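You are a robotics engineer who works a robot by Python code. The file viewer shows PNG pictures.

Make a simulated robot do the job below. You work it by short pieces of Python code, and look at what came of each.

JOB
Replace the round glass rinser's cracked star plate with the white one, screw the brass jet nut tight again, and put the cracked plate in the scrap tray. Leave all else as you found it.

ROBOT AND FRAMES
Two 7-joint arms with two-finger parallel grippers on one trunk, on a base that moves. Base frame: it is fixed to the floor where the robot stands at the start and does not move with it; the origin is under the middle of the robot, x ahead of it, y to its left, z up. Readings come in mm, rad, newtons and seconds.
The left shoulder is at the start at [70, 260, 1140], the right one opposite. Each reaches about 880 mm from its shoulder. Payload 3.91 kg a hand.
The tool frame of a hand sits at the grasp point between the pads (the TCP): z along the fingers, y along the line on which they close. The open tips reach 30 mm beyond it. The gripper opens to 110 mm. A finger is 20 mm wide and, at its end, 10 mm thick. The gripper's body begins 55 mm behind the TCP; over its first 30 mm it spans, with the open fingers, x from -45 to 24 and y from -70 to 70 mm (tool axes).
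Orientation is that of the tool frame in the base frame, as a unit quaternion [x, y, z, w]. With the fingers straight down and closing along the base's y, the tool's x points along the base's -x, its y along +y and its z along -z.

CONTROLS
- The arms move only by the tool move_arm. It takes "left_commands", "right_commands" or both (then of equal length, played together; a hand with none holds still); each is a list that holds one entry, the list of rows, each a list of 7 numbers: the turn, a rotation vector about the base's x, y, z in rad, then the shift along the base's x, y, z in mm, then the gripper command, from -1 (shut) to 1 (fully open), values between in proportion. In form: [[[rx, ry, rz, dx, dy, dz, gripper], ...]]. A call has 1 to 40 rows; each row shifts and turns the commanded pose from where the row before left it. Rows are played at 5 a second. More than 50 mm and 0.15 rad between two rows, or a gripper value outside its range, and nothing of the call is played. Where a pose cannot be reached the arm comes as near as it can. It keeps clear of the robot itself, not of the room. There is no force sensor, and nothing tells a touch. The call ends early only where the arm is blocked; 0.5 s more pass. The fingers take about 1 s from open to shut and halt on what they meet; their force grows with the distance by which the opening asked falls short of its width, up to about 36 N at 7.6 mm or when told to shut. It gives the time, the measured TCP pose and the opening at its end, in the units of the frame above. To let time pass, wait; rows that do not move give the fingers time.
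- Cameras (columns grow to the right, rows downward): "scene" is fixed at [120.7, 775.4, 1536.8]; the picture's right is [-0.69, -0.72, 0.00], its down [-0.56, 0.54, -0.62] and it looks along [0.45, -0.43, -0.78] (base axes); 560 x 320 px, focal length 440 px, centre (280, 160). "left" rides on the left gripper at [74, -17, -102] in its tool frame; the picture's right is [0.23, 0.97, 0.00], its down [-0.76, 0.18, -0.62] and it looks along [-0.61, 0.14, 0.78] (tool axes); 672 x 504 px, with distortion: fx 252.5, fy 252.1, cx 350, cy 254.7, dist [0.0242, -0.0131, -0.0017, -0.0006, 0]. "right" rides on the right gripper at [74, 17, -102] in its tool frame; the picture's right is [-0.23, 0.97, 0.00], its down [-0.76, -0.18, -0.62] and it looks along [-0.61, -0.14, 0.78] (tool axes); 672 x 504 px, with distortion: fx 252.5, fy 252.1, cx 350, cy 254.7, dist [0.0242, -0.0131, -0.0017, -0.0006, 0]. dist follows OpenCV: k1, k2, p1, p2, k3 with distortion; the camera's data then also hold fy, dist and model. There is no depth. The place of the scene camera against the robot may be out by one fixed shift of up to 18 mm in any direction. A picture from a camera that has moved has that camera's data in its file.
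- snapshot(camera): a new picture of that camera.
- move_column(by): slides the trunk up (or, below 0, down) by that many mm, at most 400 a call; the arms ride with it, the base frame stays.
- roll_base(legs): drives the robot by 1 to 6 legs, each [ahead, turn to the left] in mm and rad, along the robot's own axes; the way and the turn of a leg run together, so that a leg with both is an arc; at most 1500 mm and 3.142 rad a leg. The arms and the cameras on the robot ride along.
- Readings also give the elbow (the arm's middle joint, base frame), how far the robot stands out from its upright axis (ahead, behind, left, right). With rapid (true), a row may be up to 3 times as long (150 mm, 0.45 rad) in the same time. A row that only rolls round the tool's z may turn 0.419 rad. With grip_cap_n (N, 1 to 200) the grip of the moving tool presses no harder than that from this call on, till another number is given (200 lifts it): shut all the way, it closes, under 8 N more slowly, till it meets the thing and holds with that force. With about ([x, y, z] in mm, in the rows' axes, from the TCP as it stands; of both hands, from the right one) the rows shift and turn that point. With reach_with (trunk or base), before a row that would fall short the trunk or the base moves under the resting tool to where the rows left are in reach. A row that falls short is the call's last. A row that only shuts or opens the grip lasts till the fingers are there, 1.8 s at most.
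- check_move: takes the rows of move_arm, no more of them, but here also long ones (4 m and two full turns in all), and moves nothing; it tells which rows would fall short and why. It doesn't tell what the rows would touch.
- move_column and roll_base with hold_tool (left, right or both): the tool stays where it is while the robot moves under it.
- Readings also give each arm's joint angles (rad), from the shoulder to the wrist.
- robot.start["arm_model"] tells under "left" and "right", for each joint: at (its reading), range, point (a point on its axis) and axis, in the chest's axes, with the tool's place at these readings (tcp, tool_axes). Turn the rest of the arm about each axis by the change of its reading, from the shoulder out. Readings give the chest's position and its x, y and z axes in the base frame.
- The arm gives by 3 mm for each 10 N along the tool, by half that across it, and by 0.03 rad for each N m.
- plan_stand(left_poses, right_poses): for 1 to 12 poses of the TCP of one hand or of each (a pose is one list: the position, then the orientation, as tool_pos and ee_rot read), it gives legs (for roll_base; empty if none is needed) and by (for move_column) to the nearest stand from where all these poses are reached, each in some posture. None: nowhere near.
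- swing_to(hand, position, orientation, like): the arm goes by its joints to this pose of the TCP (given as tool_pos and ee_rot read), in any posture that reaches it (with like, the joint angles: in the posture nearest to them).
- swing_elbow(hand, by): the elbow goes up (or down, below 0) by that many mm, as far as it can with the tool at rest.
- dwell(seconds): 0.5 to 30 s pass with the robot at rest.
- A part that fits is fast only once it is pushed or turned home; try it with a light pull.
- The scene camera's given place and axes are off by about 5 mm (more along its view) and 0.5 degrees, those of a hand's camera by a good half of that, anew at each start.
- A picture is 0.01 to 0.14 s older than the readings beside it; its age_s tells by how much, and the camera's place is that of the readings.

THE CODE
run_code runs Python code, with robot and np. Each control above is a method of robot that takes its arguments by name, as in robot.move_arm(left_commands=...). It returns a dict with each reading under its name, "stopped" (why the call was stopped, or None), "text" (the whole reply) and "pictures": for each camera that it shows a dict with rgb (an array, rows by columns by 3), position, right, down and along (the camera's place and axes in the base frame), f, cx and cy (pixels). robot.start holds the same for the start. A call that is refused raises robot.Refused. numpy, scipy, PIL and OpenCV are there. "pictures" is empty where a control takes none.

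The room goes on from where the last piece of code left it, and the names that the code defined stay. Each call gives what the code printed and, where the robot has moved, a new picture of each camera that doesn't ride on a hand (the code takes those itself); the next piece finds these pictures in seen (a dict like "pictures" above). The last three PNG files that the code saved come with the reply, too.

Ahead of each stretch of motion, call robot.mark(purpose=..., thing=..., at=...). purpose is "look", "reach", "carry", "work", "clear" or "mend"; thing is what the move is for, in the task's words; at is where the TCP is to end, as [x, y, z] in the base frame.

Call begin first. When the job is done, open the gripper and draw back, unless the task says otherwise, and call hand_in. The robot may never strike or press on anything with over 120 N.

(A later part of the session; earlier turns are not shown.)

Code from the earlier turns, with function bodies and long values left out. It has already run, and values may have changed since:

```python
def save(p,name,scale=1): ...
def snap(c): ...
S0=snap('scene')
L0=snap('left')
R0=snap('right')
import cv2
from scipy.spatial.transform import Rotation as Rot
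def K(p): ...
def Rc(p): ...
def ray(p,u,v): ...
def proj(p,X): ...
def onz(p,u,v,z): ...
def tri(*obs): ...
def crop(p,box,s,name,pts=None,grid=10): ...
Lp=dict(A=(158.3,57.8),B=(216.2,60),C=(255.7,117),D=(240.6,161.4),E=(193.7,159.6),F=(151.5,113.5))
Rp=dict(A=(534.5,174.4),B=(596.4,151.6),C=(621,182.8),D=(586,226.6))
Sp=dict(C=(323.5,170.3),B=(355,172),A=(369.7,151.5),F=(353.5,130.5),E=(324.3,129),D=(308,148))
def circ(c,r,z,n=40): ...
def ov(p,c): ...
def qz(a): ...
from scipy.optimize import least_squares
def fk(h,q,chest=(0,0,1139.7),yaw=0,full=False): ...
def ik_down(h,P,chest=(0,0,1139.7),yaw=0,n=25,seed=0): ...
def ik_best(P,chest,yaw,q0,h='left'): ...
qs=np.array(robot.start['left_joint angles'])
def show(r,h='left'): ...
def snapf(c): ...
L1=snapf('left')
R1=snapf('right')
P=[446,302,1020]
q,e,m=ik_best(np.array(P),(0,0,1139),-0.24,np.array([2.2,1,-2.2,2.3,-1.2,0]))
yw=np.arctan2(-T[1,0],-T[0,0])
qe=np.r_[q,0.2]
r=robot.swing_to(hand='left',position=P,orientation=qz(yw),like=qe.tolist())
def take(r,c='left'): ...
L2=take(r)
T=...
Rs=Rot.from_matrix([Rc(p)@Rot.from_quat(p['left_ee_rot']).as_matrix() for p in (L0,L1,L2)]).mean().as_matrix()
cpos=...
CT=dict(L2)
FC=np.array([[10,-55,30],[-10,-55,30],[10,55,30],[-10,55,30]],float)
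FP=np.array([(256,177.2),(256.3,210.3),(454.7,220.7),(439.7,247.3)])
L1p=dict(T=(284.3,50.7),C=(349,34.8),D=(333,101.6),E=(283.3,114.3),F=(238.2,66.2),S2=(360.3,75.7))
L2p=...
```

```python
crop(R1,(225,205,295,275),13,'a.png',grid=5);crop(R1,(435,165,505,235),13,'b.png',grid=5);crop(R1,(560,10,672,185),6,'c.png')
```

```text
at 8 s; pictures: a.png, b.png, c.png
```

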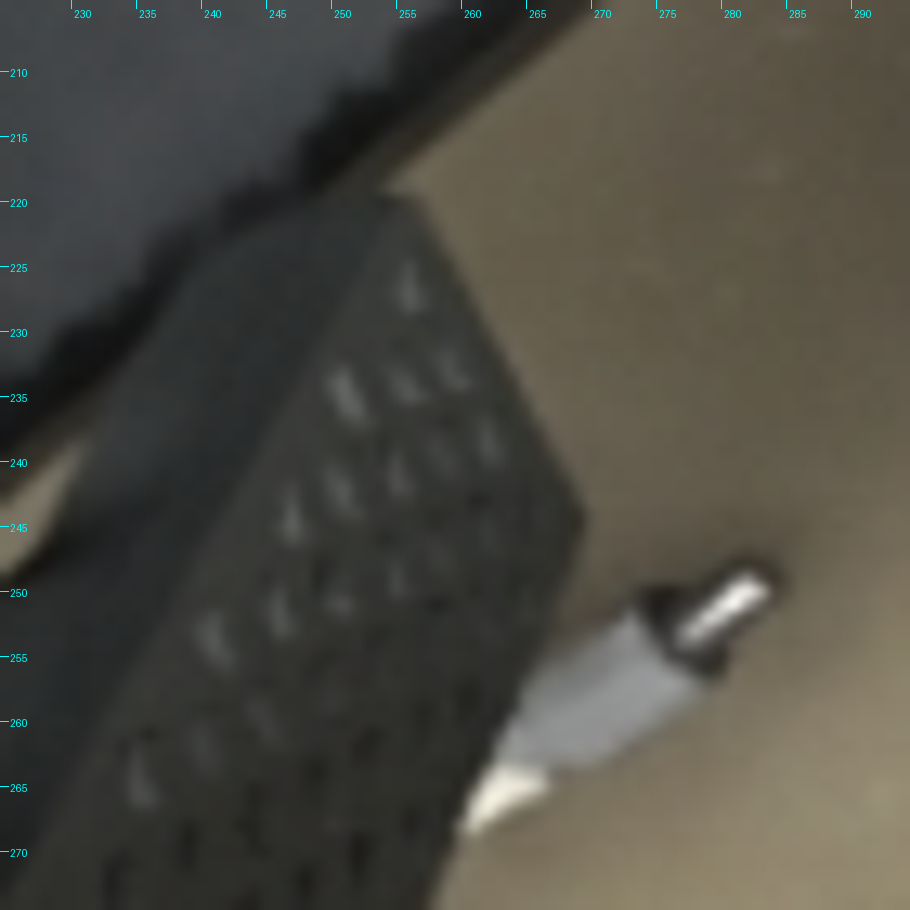

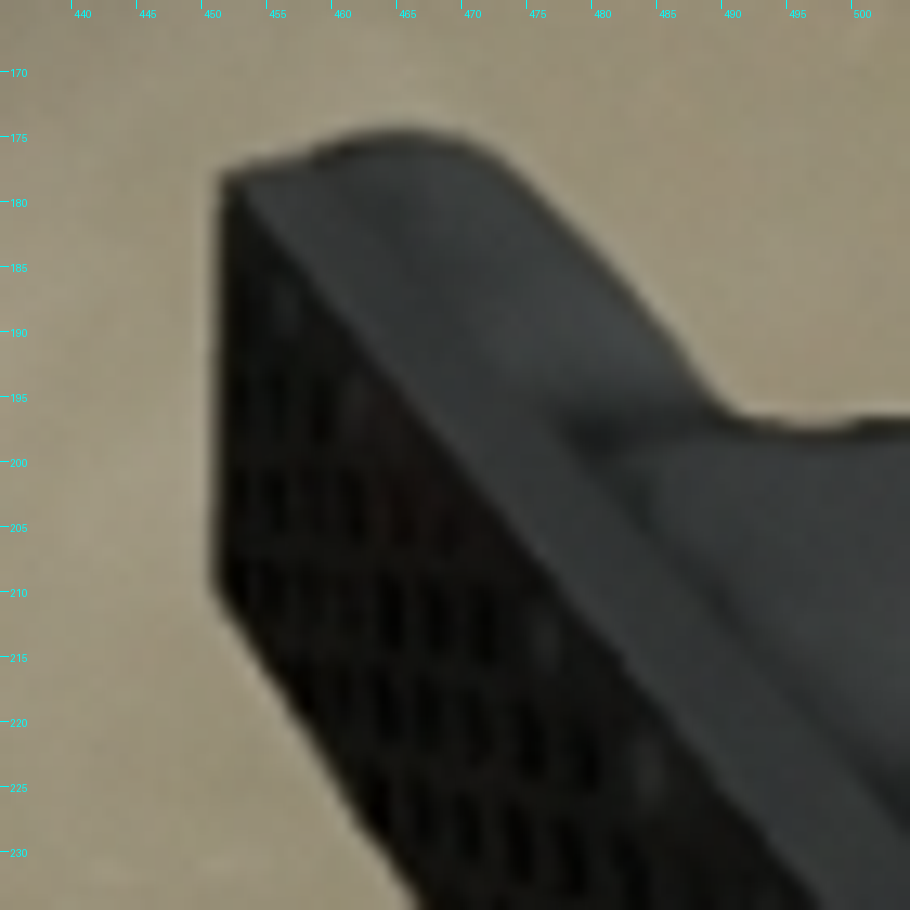

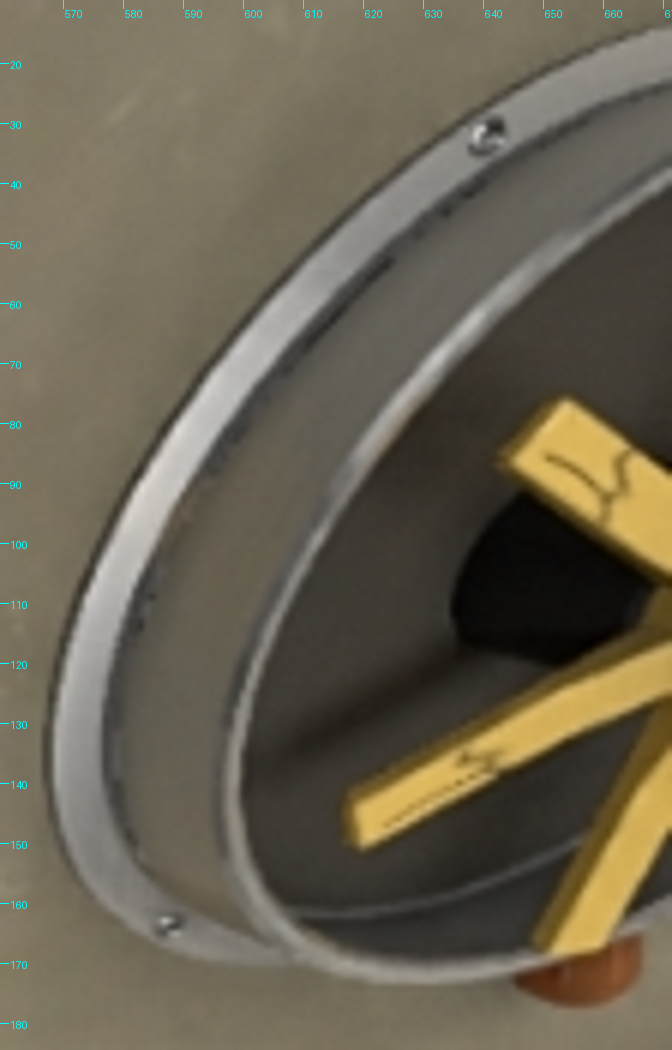

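```python
R0['right_tool_pos']=robot.start['right_tool_pos'];R0['right_ee_rot']=robot.start['right_ee_rot']
RnL=Rs.copy();cnL=np.array([73.6,-17,-102.4])
M=np.diag([1,-1,1.]);RnR=np.diag([-1,1,1.])@RnL@M;cnR=M@cnL
print(RnR.round(3))
def tool_from_cam(p,h):
    Rn,cn=(RnL,cnL) if h=='left' else (RnR,cnR)
    Rm=Rot.from_matrix(Rc(p)).as_matrix();T=Rm.T@Rn
    return np.array(p['position'])-T@cn,T
def tool_of(p,h):
    P,T=tool_from_cam(p,h)
    if p.get(h+'_tool_pos') is not None:
        P=(P+np.array(p[h+'_tool_pos']))/2
        T=Rot.from_matrix([T,Rot.from_quat(p[h+'_ee_rot']).as_matrix()]).mean().as_matrix()
    return P,T
def mkcam(p,pos,Rm):
    c=dict(p);c.update(position=pos,right=Rm[0],down=Rm[1],along=Rm[2]);return c
def mount(h,x):
    Rn,cn=(RnL,cnL) if h=='left' else (RnR,cnR)
    return cn+x[:3],Rot.from_rotvec(x[3:6]).as_matrix()@Rn
Lp['S1']=(199.8,31.2);Rp['T']=(583.5,217.2);Rp['S1']=(540.6,131.8);Sp.update(T=(341,138),S1=(370,181),S2=(303.5,176.3))
R1p=dict(S1=(640.7,32),S3=(587.3,163.5),A=(649.5,81),F=(619.3,147))
views=[('left',L0,Lp),('left',L1,L1p),('left',L2,L2p),('right',R0,Rp),('right',R1,R1p),('scene',S0,Sp)]
FPR=np.array([(256.3,219.5),(269.8,244.3),(451.3,177.5),(450.8,210)])
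def model_pts(g):
    cx,cy,zT,zA,Ra,a0,zS,RS,aS,zN=g
    d={'T':[cx,cy,zT],'N':[cx,cy,zN]}
    for i,k in enumerate('DCBAFE'): d[k]=[cx+Ra*np.cos(a0+i*np.pi/3),cy+Ra*np.sin(a0+i*np.pi/3),zA]
    for i,k in enumerate(['S2','S1','S3']): d[k]=[cx+RS*np.cos(aS+i*2*np.pi/3),cy+RS*np.sin(aS+i*2*np.pi/3),zS]
    return d
def unpack(x):
    return x[:6],x[6:12],x[12:22],x[22:25],x[25:].reshape(-1,6)
def cam_for(h,p,mL,mR,e):
    if h=='scene': return mkcam(p,p['position']+e[:3],Rot.from_rotvec(e[3:]).as_matrix()@Rot.from_matrix(Rc(p)).as_matrix())
    P,T=tool_of(p,h);P=P+e[:3];T=Rot.from_rotvec(e[3:]).as_matrix()@T
    c,Rm=mount(h,mL if h=='left' else mR)
    return mkcam(p,P+T@c,Rm@T.T)
def resid(x,verbose=False):
    mL,mR,g,fg,E=unpack(x);D=model_pts(g);res=[]
    for (h,p,d),e in zip(views,E):
        c=cam_for(h,p,mL,mR,e);ks=list(d)
        rr=proj(c,[D[k] for k in ks])-np.array([d[k] for k in ks]);res.append(rr.ravel()/0.4)
        if verbose: print(h,np.abs(rr).max().round(2),e[:3].round(1),(e[3:]*1000).round(1))
        res.append(e/([12]*3+[.009]*3 if h=='scene' else [.6]*3+[.0015]*3))
    FCm=np.array([[fg[0],-fg[1],fg[2]],[-fg[0],-fg[1],fg[2]],[fg[0],fg[1],fg[2]],[-fg[0],fg[1],fg[2]]])
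    for h,m,fp in (('left',mL,FP),('right',mR,FPR)):
        rr=proj(mkcam(L0,*mount(h,m)),FCm)-fp;res.append(rr.ravel()/0.4)
        if verbose: print('fingers',h,rr.round(1).tolist())
        res.append(m/([3.5]*3+[.006]*3))
    res.append((fg-[10,55,30])/[.5,1.0,1.0])
    return np.concatenate(res)
def solve():
    x0=np.r_[np.zeros(12),441,302,885,847,63,0.72,800,79,1.22,872,10,55,30,np.zeros(6*len(views))]
    s=least_squares(resid,x0,x_scale='jac');resid(s.x,True)
    sd=np.sqrt(np.diag(np.linalg.pinv(s.jac.T@s.jac)))
    mL,mR,g,fg,E=unpack(s.x)
    print('cost',s.cost,'\nmL',mL.round(4),sd[:6].round(4),'\nmR',mR.round(4),'\ng',g.round(2),sd[12:22].round(2),'\nfg',fg.round(2))
    return mL,mR,g,fg,E
mL,mR,g,fg,E=solve()
```

```text
[[-0.228  0.974  0.   ]
 [-0.762 -0.178 -0.623]
 [-0.607 -0.142  0.782]]
left 0.53 [ 0.   0.4 -0.1] [ 0.5  0.7 -0.1]
left 0.31 [ 0.1 -0.3  0.1] [-0.7 -0.  -0.3]
left 0.45 [-0.1 -0.3 -0. ] [-0.3  0.4  0.8]
right 0.52 [-0.2  0.6  0.2] [0.8 0.7 0.1]
right 0.48 [ 0.2 -0.4 -0.2] [-0.6 -0.5 -0.1]
scene 0.6 [2.2 0.1 2.2] [ 9.9 -0.1 -0.7]
fingers left [[0.1, 0.1], [-0.2, -0.2], [0.0, 0.2], [-0.1, -0.2]]
fingers right [[-0.1, -0.5], [0.2, 0.6], [0.0, 0.1], [-0.2, -0.3]]
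code15:55: RuntimeWarning: invalid value encountered in sqrt
  sd=np.sqrt(np.diag(np.linalg.pinv(s.jac.T@s.jac)))
cost 23.14817308967749 
mL [-4.4190e+00 -2.9607e+00  5.5613e+00 -1.8000e-03  1.0000e-03  3.7000e-03] [0.6869 0.4659 1.145  0.0024 0.0024 0.0015] 
mR [-1.9681e+00 -1.6485e+00  2.3455e+00 -4.0000e-04 -1.6000e-03  2.3000e-03] 
g [4.436200e+02 3.010800e+02 8.878000e+02 8.506800e+02 6.171000e+01
 7.300000e-01 8.033000e+02 7.811000e+01 1.250000e+00 1.106696e+05] [0.43 0.42 1.39 1.42 0.17 0.   1.54 0.24 0.    nan] 
fg [ 9.66 55.54 29.37]
at 8 s; pictures: none, as the robot has not moved
```

```python
def G(w): return float(np.clip(w/55-1,-1,1))
def yaw_of(r):
    T=Rot.from_quat(r['left_ee_rot']).as_matrix();return float(np.arctan2(-T[1,0],-T[0,0]))
print(tool_of(L2,'left')[0]+E[2][:3])
Pn=tool_of(L2,'left')[0]+E[2][:3]
d=np.array([443.6,301.1,932])-Pn
n=10
rows=[[0,0,-3.0/n,*(d/n),G(110+(48-110)*(i+1)/n)] for i in range(n)]
print(robot.check_move(left_commands=[rows])['text'])
robot.mark(purpose='reach',thing='brass jet nut',at=[443.6,301.1,893])
try:
    r=robot.move_arm(left_commands=[rows])
except robot.Refused as e:
    print('refused',e);r=robot.move_arm(left_commands=[rows],rapid=True)
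show(r);print(yaw_of(r))
L3=take(r);save(L3,'a.png',2);crop(L3,(270,110,450,290),6,'b.png')
```

```text
[ 446.90048258  302.27925034 1019.97366307]
every row is in reach
refused row 1 steps farther than a row can; nothing moved
stopped None | t 10.1 pos [442.6, 300.5, 931.7] q [-0.251, 0.968, 0.001, 0.0] w 48.3 
  j [2.346, 1.08, -2.365, 2.395, -1.271, 0.168, -2.765] chest [1.4, -0.1, 1138.8] base [-1.0, -0.4, -0.236]
0.507419408943683
at 10 s; pictures: scene, a.png, b.png
```

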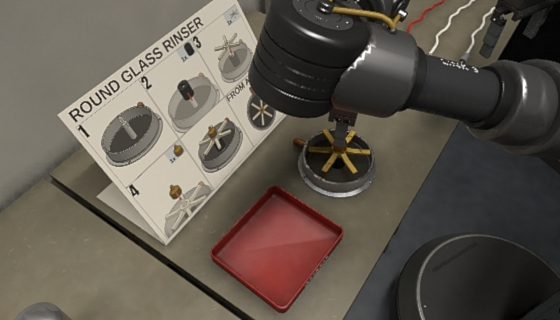

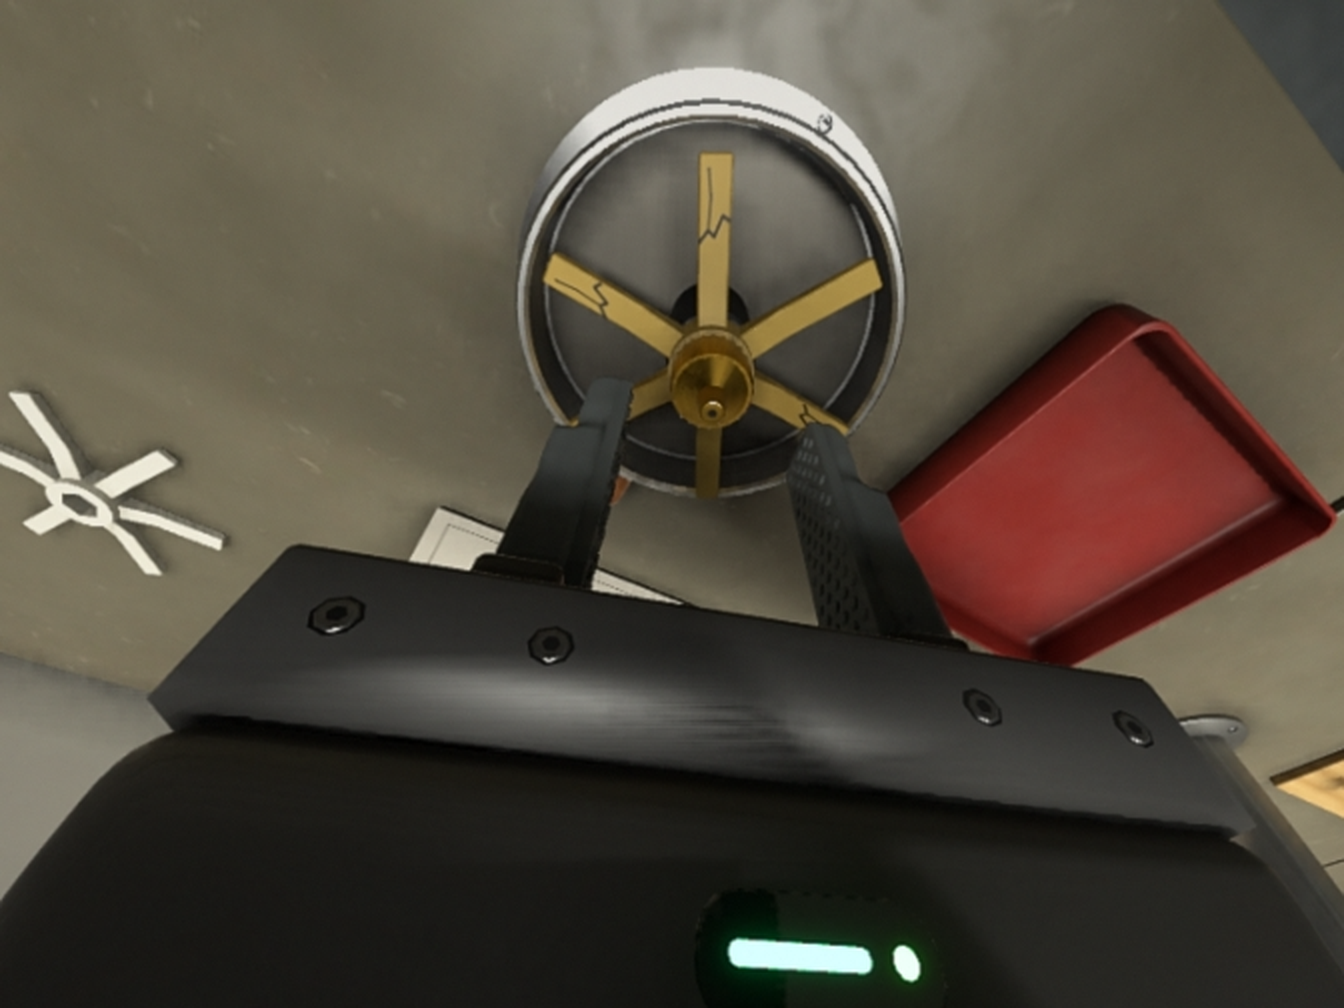

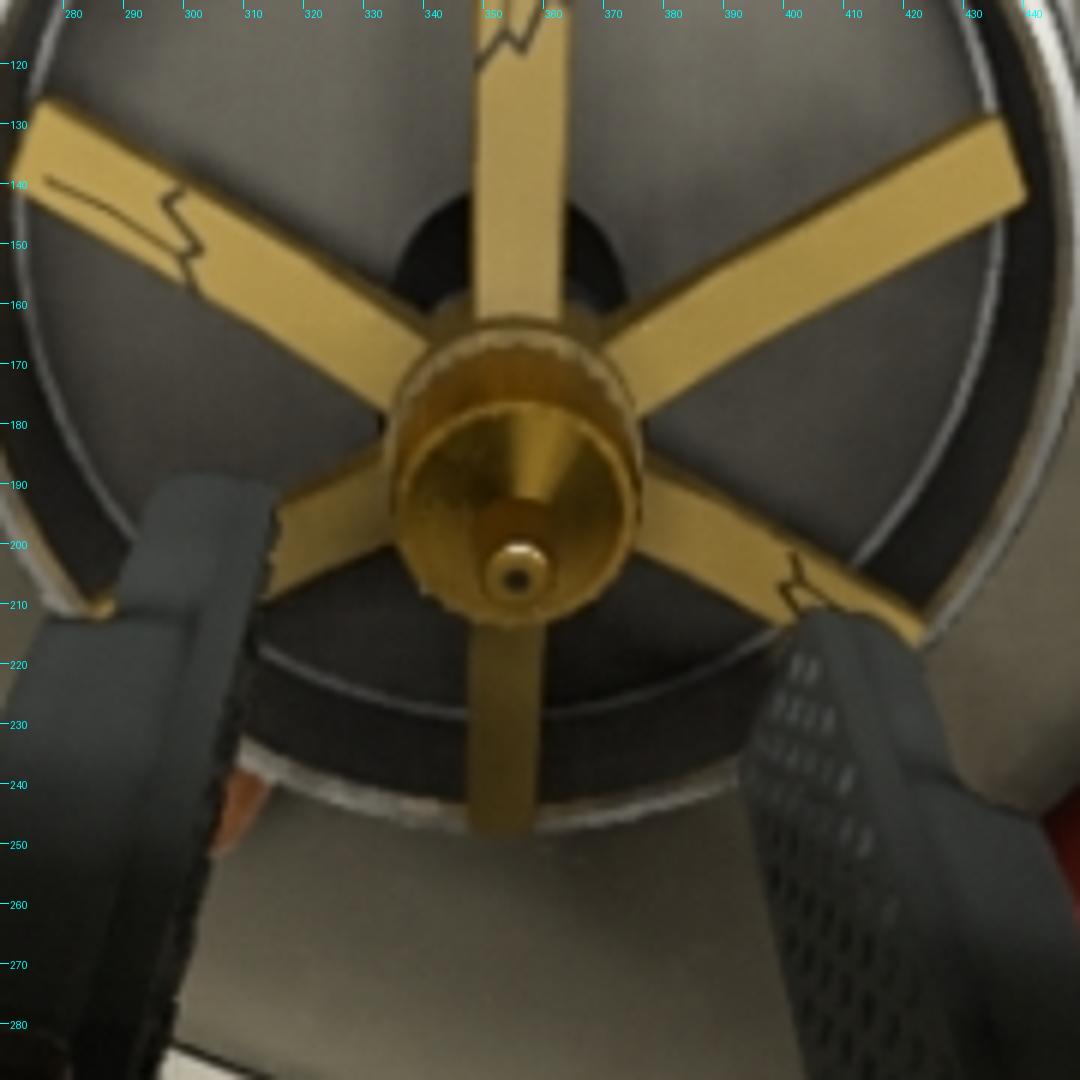

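```python
np.set_printoptions(suppress=True,linewidth=160)
crop(L3,(335,50,435,100),10,'a.png',grid=5);crop(L3,(0,185,125,300),9,'b.png',grid=5)
L3p=dict(T=(355.5,205.8),F=(274,134),B=(438.2,135.8),D=(353,248.8))
views.append(('left',L3,L3p))
mL,mR,g,fg,E=solve()
c3=cam_for('left',L3,mL,mR,E[-1]);print('tool',tool_of(L3,'left')[0]+E[-1][:3])
crop(L3,(320,150,390,225),14,'c.png',np.vstack([proj(c3,circ(g[:2],r_,z)) for r_,z in [(15,861),(14,861),(14,874)]]),grid=5)
```

```text
left 0.53 [-0.1  0.4 -0.1] [ 0.6  0.8 -0.2]
left 0.23 [-0.  -0.4  0.1] [-0.8  0.1 -0.2]
left 0.43 [-0.1 -0.4 -0. ] [-0.4  0.3  0.9]
right 0.54 [-0.3  0.6  0.2] [0.8 0.7 0.2]
right 0.48 [ 0.2 -0.4 -0.2] [-0.6 -0.4 -0. ]
scene 0.59 [2.2 0.  2.4] [10.3 -0.1 -0.9]
left 0.48 [0.3 0.2 0. ] [ 0.1 -0.4 -0.2]
fingers left [[0.1, 0.1], [-0.2, -0.2], [0.0, 0.1], [-0.0, -0.2]]
fingers right [[-0.1, -0.5], [0.2, 0.6], [0.0, 0.2], [-0.2, -0.2]]
cost 25.713208537105505 
mL [-4.591  -2.7929  5.7897 -0.0021  0.0018  0.0037] [0.6123 0.4124 1.1056 0.0022 0.0022 0.0015] 
mR [-2.1863 -1.6617  2.5571 -0.0009 -0.0014  0.0026] 
g [   443.52    300.94    887.76    850.35     61.72      0.73    802.99     78.12      1.25 -98051.9 ] [0.37 0.35 1.24 1.28 0.16 0.   1.38 0.22 0.   0.  ] 
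fg [ 9.64 55.41 29.33]
tool [442.497589   300.40857271 931.64536042]
at 10 s; pictures: a.png, b.png, c.png
```

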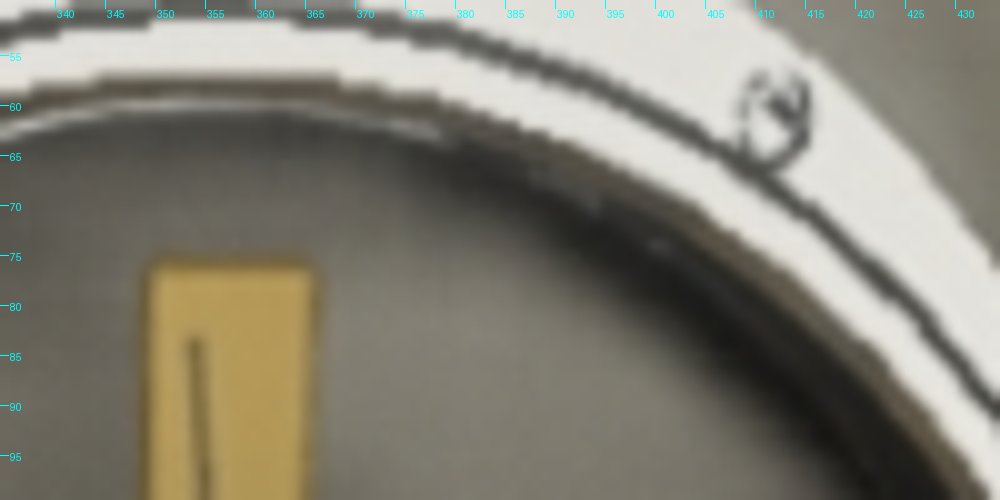

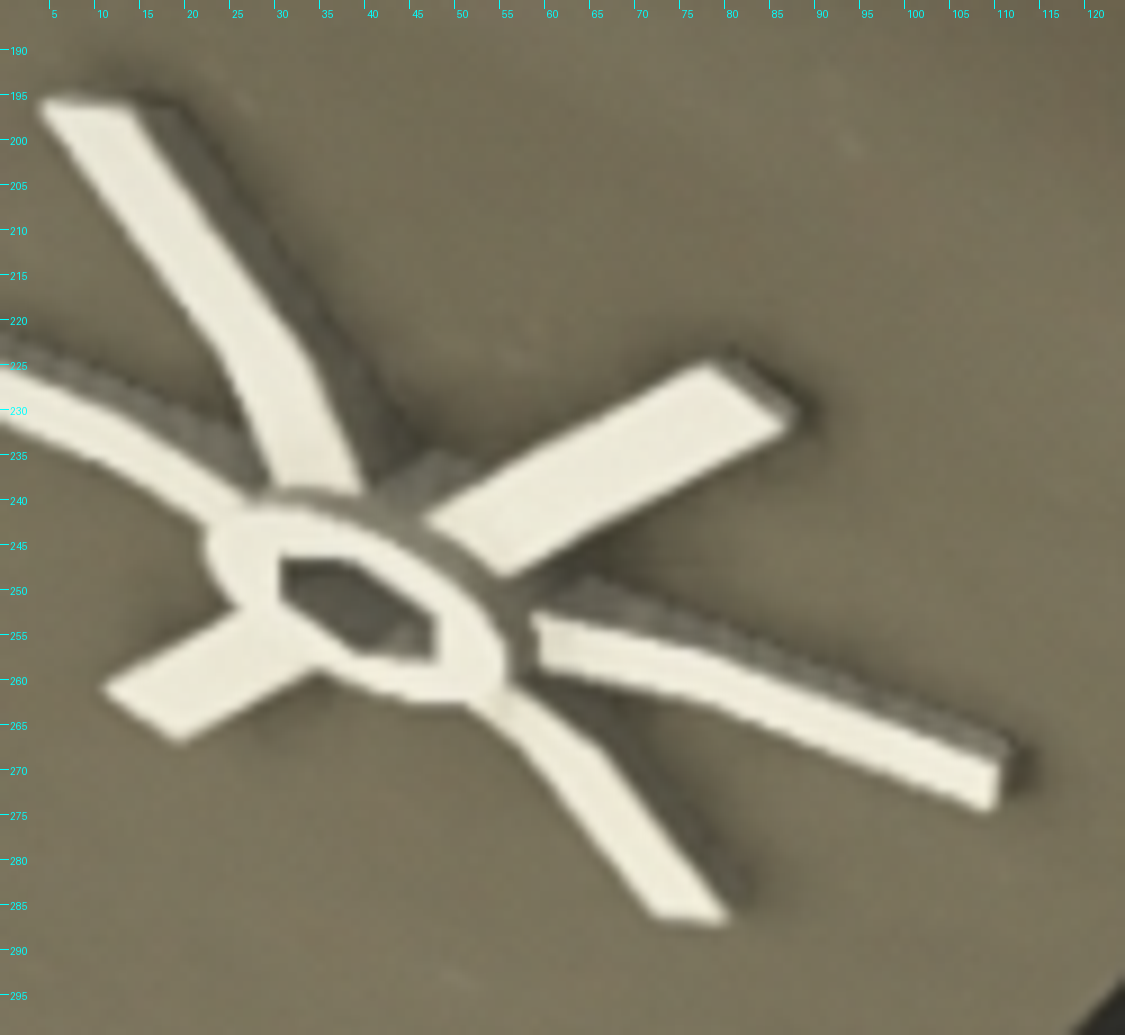

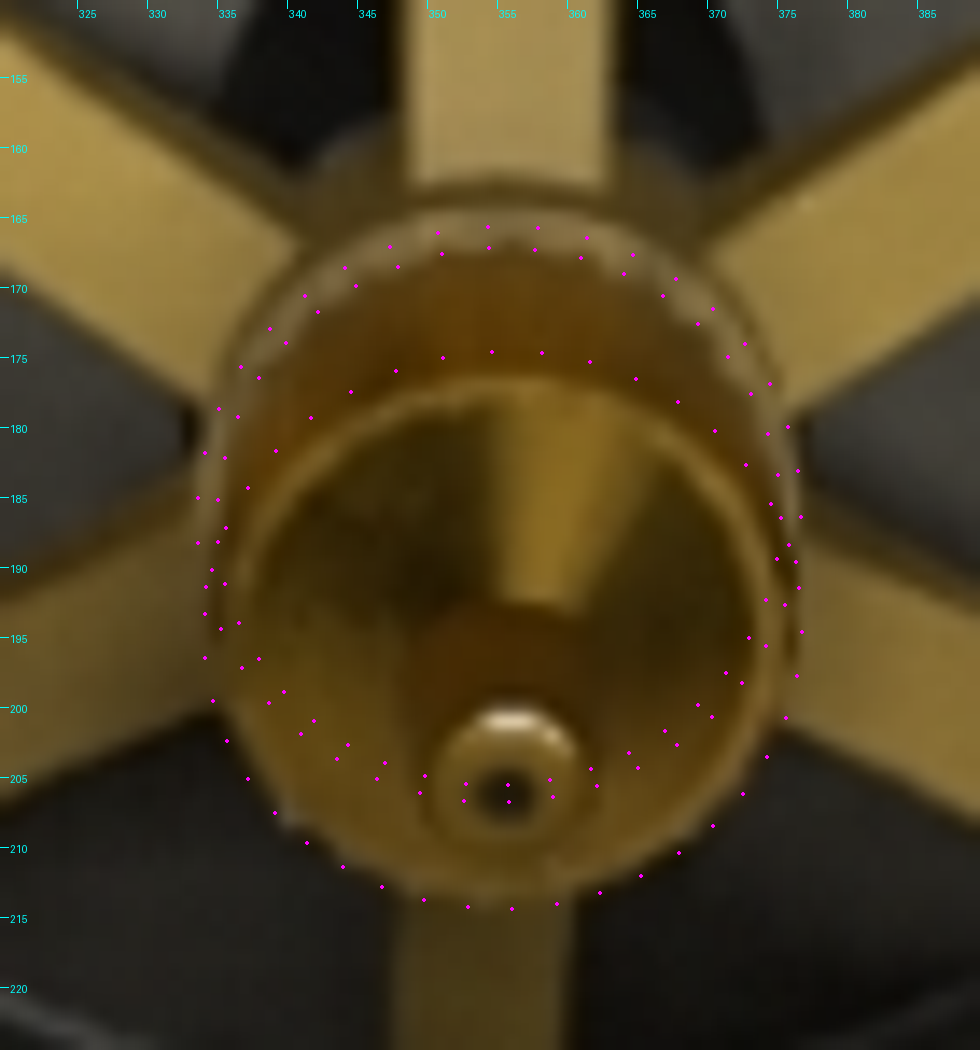

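```python
robot.mark(purpose='reach',thing='brass jet nut',at=[443.5,300.9,892.5])
rows=[[0,0,0,1.0,0.5,-20,G(44)],[0,0,0,0,0,-13,G(40)],[0,0,0,0,0,-6.1,G(40)],[0,0,0,0,0,0,G(40)],[0,0,0,0,0,0,-1]]
r=robot.move_arm(left_commands=[rows]);show(r);print(yaw_of(r))
L4=take(r);crop(L4,(290,150,420,290),8,'a.png');R4=snapf('right');crop(R4,(560,10,672,185),6,'b.png')
print(tool_from_cam(L4,'left')[0])
```

```text
stopped None | t 11.6 pos [444.4, 302.0, 894.5] q [-0.252, 0.968, 0.0, 0.0] w 27.1 
  j [2.208, 1.093, -2.353, 2.372, -1.234, 0.052, -2.784] chest [0.2, 0.1, 1136.9] base [-1.0, -0.4, -0.236]
0.5093553600622063
[443.46502136 301.61011147 893.43388861]
at 12 s; pictures: scene, a.png, b.png
```

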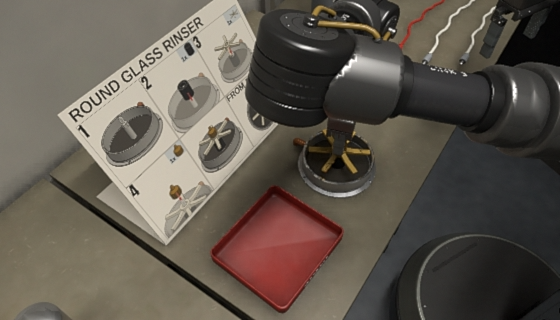

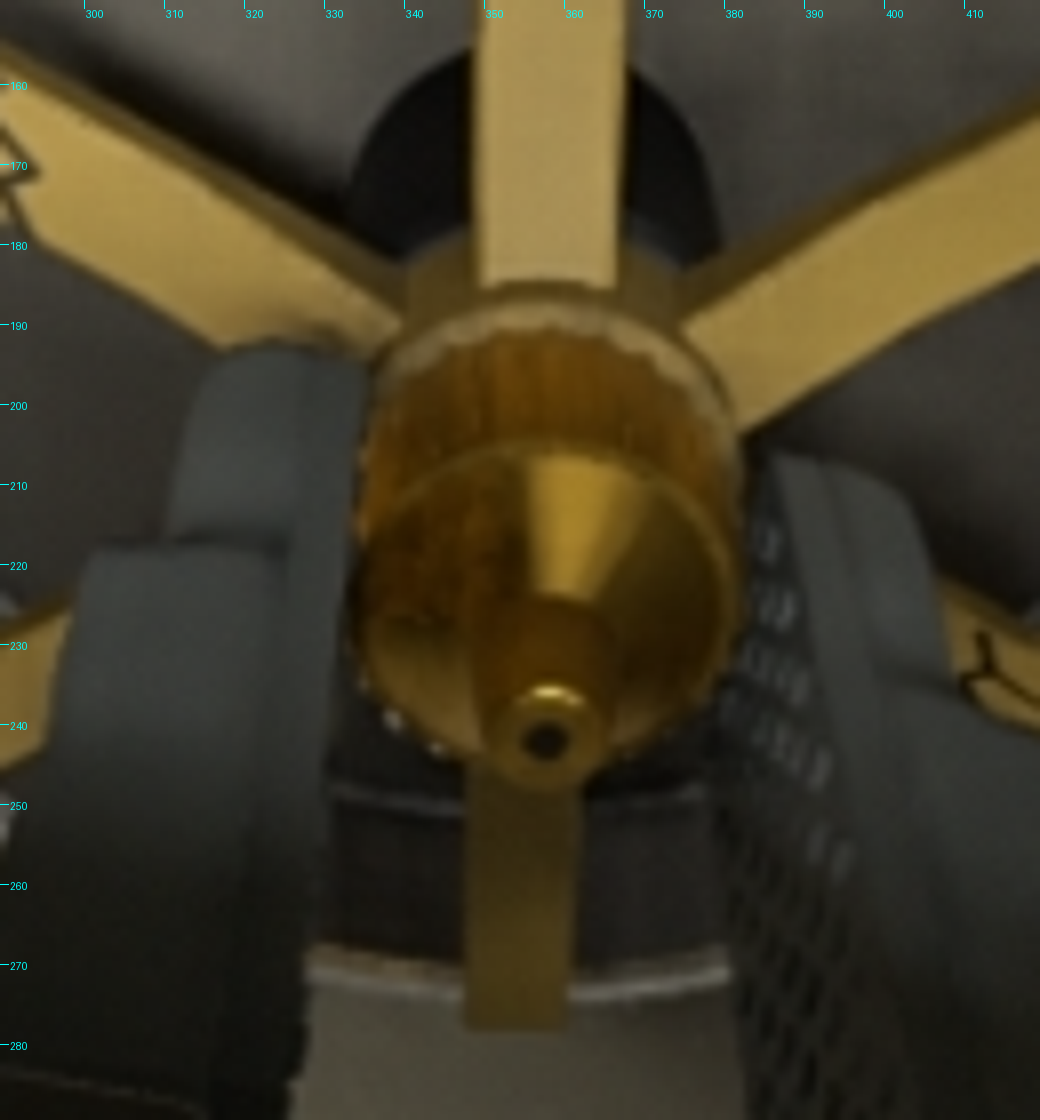

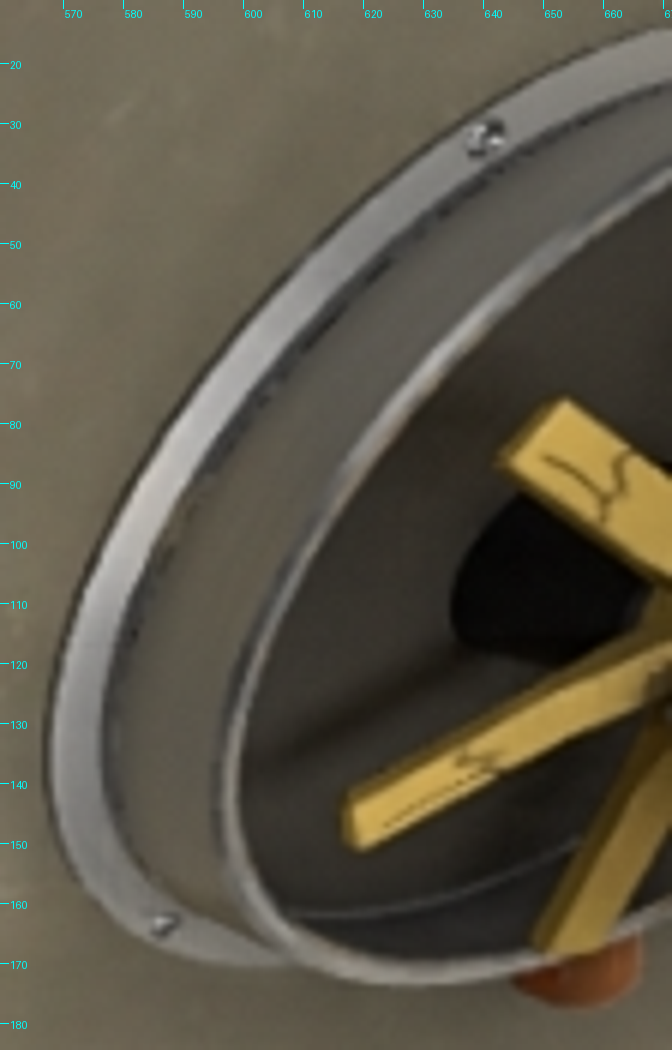

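```python
CT=mkcam(L0,*mount('left',mL))
for z in (4,4.7,6): print(onz(CT,357.8,241.8,z).round(2))
print('axis px',proj(CT,[[0,0,z] for z in (0,2,4,6,8)]).round(1).tolist())
robot.mark(purpose='work',thing='brass jet nut',at=[443.5,300.9,894.5])
rows=[[0,0,0.1,0,0,0.03,-1],[0,0,0.15,0,0,0.05,-1],[0,0,0.15,0,0,0.05,-1]]+[[0,0,0.33,0,0,0.11,-1]]*16
print(sum(x[2] for x in rows),sum(x[5] for x in rows))
r=robot.move_arm(left_commands=[rows],rapid=True);show(r);print(yaw_of(r))
L5=take(r);crop(L5,(290,150,420,290),8,'a.png');save(L5,'b.png',2)
print(tool_from_cam(L5,'left')[0])
```

```text
[-0.03  0.06  4.  ]
[-0.51  0.2   4.7 ]
[-1.41  0.46  6.  ]
axis px [[357.9, 246.6], [357.8, 244.1], [357.7, 241.7], [357.6, 239.4], [357.5, 237.1]]
5.680000000000001 1.8900000000000001
stopped None | t 16.0 pos [444.9, 301.5, 893.9] q [0.046, 0.999, 0.0, 0.0] w 26.6 
  j [2.178, 1.103, -2.313, 2.372, -1.257, 0.051, 2.899] chest [-0.4, -0.7, 1140.4] base [-1.0, -0.4, -0.236]
-0.09202708903659851
[442.90721336 300.62672518 894.82766893]
at 16 s; pictures: scene, a.png, b.png
```

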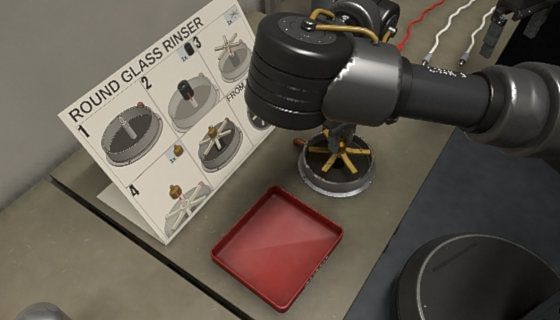

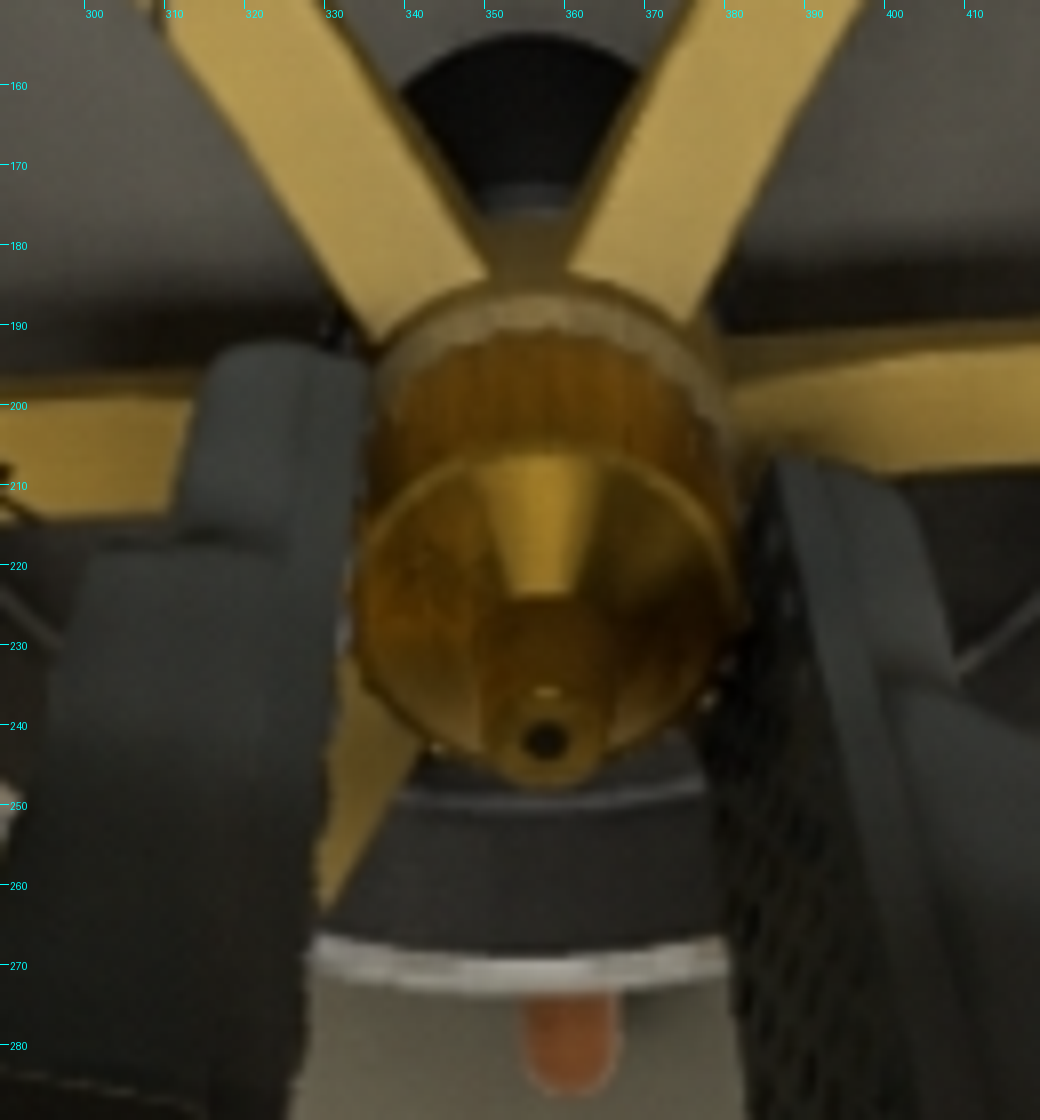

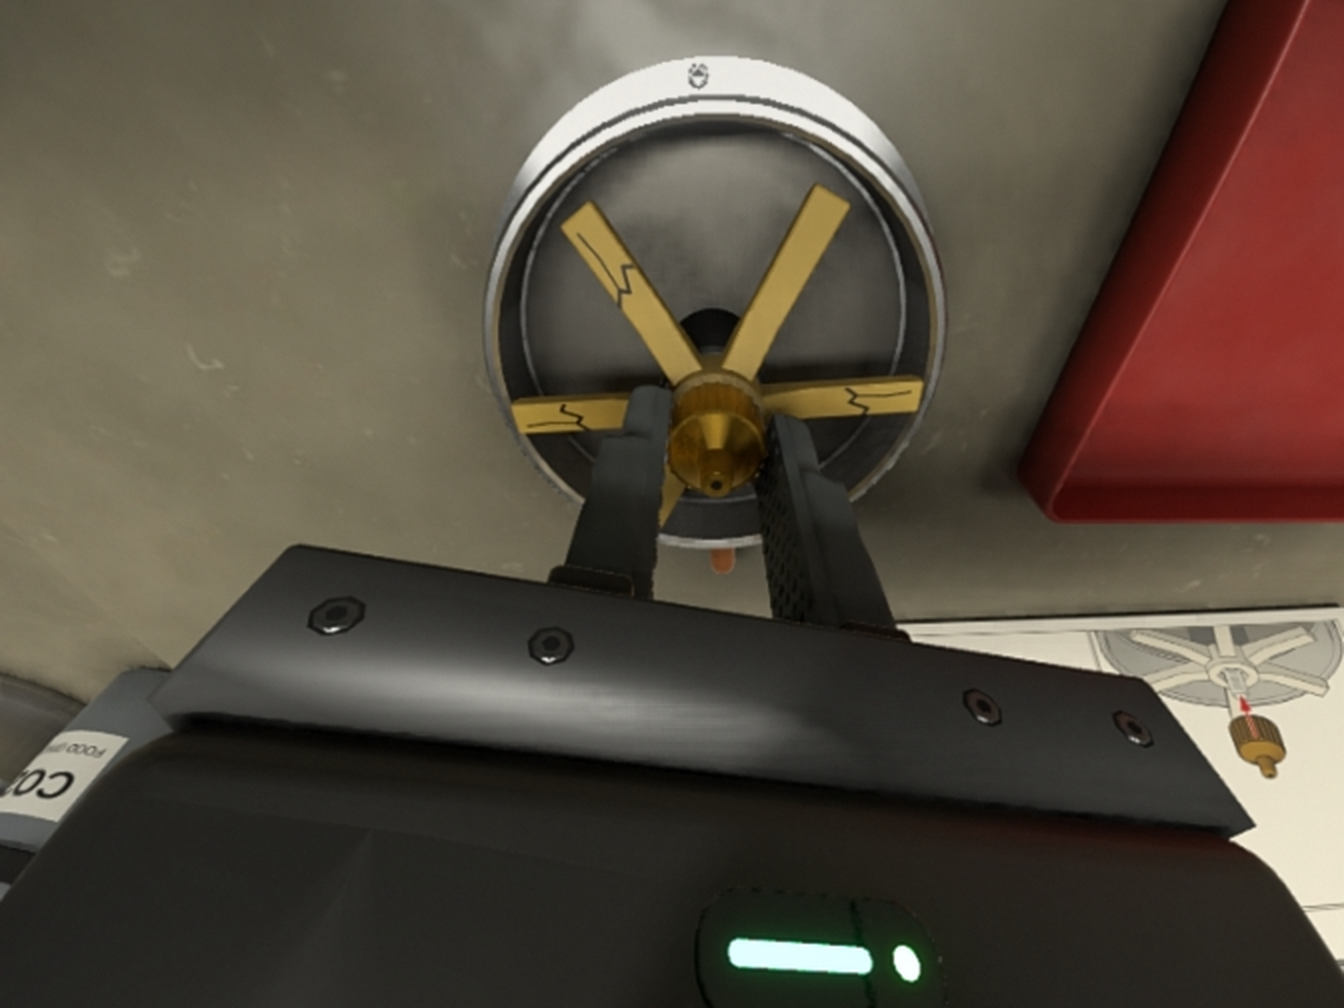

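```python
robot.mark(purpose='work',thing='brass jet nut',at=[443.5,300.9,897.5])
r=robot.move_arm(left_commands=[[[0,0,0,0,0,3,-1]]]);show(r)
L6=take(r);crop(L6,(290,150,420,290),8,'a.png')
def shift(a,b,box):
    x0,y0,x1,y1=box
    A=cv2.cvtColor(a['rgb'],cv2.COLOR_RGB2GRAY).astype(np.float32)[y0:y1,x0:x1];B=cv2.cvtColor(b['rgb'],cv2.COLOR_RGB2GRAY).astype(np.float32)[y0:y1,x0:x1]
    W=np.eye(2,3,dtype=np.float32)
    cc,W=cv2.findTransformECC(A,B,W,cv2.MOTION_TRANSLATION,(3,100,1e-6),None,3)
    return W[:,2].round(2),round(cc,3)
print('arms',shift(L5,L6,(310,145,400,188)),'nut',shift(L5,L6,(345,228,372,250)))
```

```text
stopped None | t 16.5 pos [444.9, 301.6, 893.9] q [0.045, 0.999, 0.0, 0.0] w 26.6 
  j [2.18, 1.103, -2.311, 2.375, -1.258, 0.051, 2.902] chest [1.5, 0.0, 1139.7] base [-1.0, -0.4, -0.236]
arms (array([ 0.08, -0.  ], dtype=float32), 1.0) nut (array([0.  , 0.02], dtype=float32), 0.998)
at 16 s; pictures: scene, a.png
```

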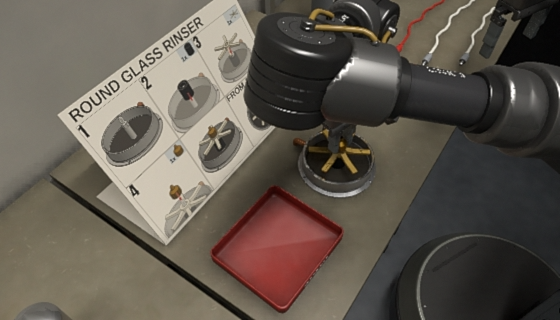

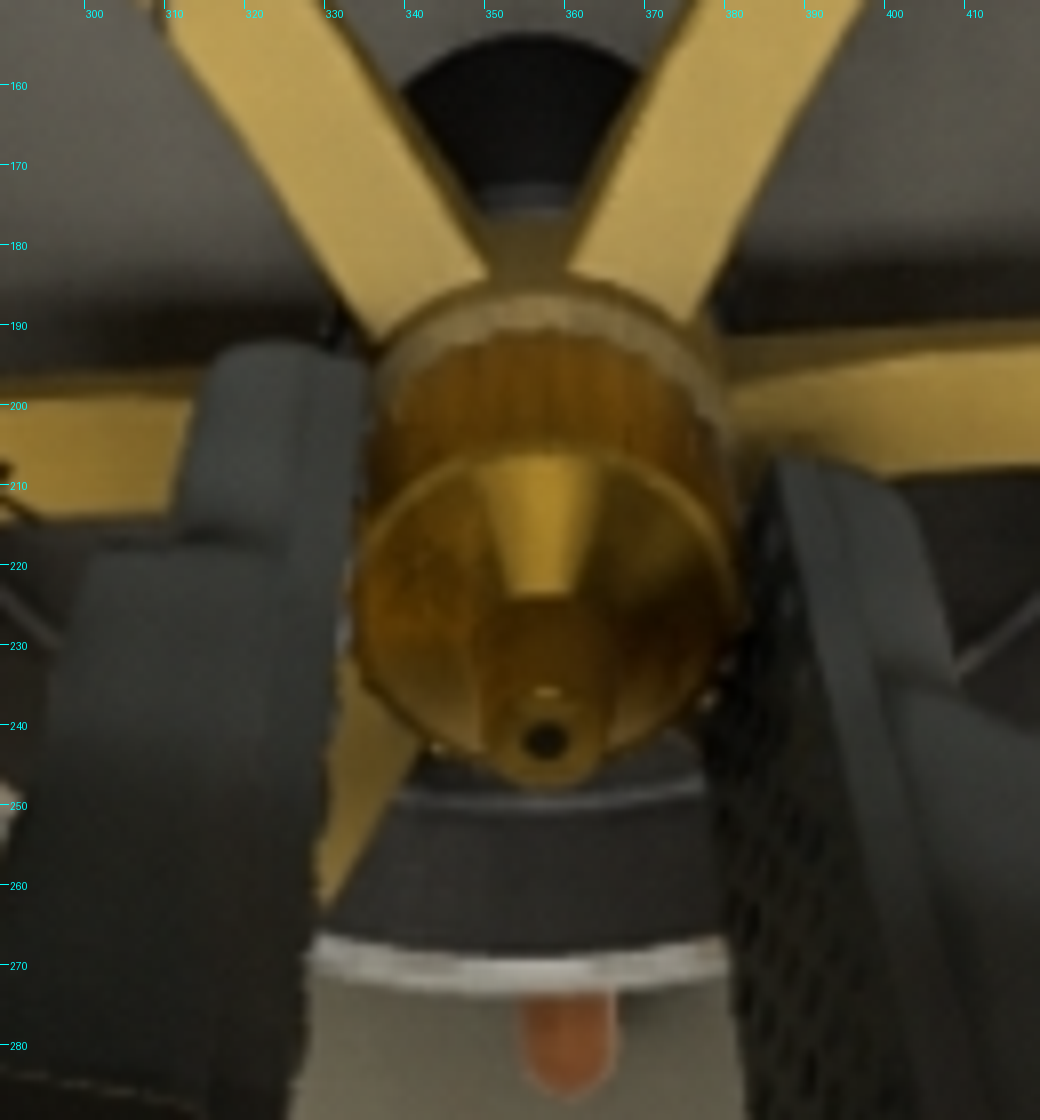

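```python
robot.mark(purpose='work',thing='brass jet nut',at=[443.5,300.9,894.4])
rows=[[0,0,0,0,0,-3,-1],[0,0,0,0,0,0,G(37)]]+[[0,0,-5.68/14,0,0,0,G(37)]]*14
r=robot.move_arm(left_commands=[rows]);show(r);print(yaw_of(r))
L7=take(r);crop(L7,(290,150,420,290),8,'a.png')
print('arms',shift(L4,L7,(310,145,400,186)),'nut',shift(L4,L7,(345,228,372,250)))
```

```text
stopped None | t 20.3 pos [443.8, 301.7, 894.4] q [-0.253, 0.968, -0.001, 0.001] w 36.6 
  j [2.159, 1.117, -2.279, 2.374, -1.276, 0.051, -2.786] chest [2.0, 0.3, 1139.9] base [-1.0, -0.4, -0.236]
0.5112915929824515
arms (array([-0.04, -1.18], dtype=float32), 0.996) nut (array([-0.18,  0.1 ], dtype=float32), 0.925)
at 20 s; pictures: scene, a.png
```

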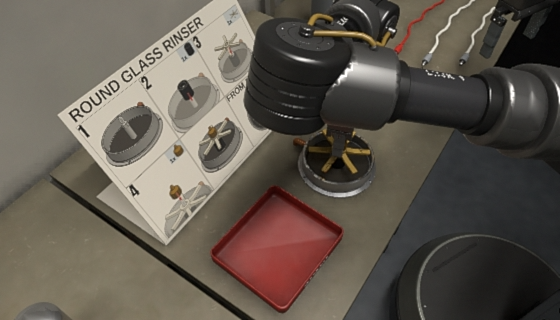

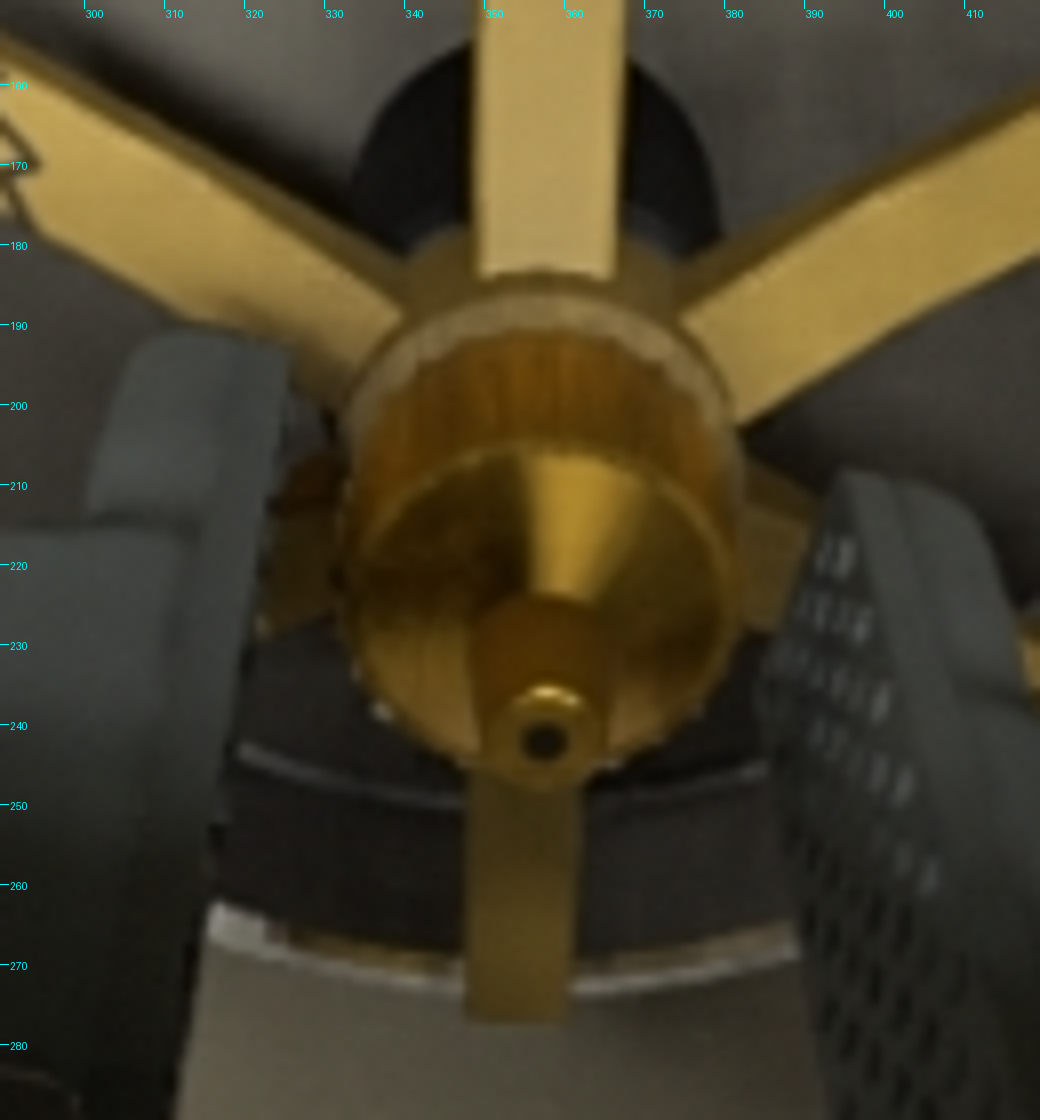

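```python
robot.mark(purpose='work',thing='brass jet nut',at=[443.5,300.9,898.2])
n=15
rows=[[0,0,0,0,0,0,-1]]+[[0,0,5.68/n,0,0,1.8/n+(2/5 if i>=n-5 else 0),-1] for i in range(n)]
r=robot.move_arm(left_commands=[rows],rapid=True);show(r);print(yaw_of(r))
L8=take(r);crop(L8,(290,150,420,290),8,'a.png')
print('arms',shift(L5,L8,(310,145,400,186)),'nut',shift(L5,L8,(345,228,372,250)))
print('px/mm',(proj(CT,[[20,0,38]])-proj(CT,[[20,0,39]])))
```

```text
stopped None | t 24.4 pos [444.1, 300.6, 895.6] q [0.043, 0.999, -0.003, 0.001] w 27.0 
  j [2.185, 1.108, -2.306, 2.374, -1.262, 0.059, 2.904] chest [2.3, 0.6, 1139.8] base [-1.0, -0.4, -0.236]
-0.08602631493302876
arms (array([ 0.59, -2.06], dtype=float32), 0.996) nut (array([-0.04, -1.44], dtype=float32), 0.905)
px/mm [[0.08140419 0.69518738]]
at 24 s; pictures: scene, a.png
```

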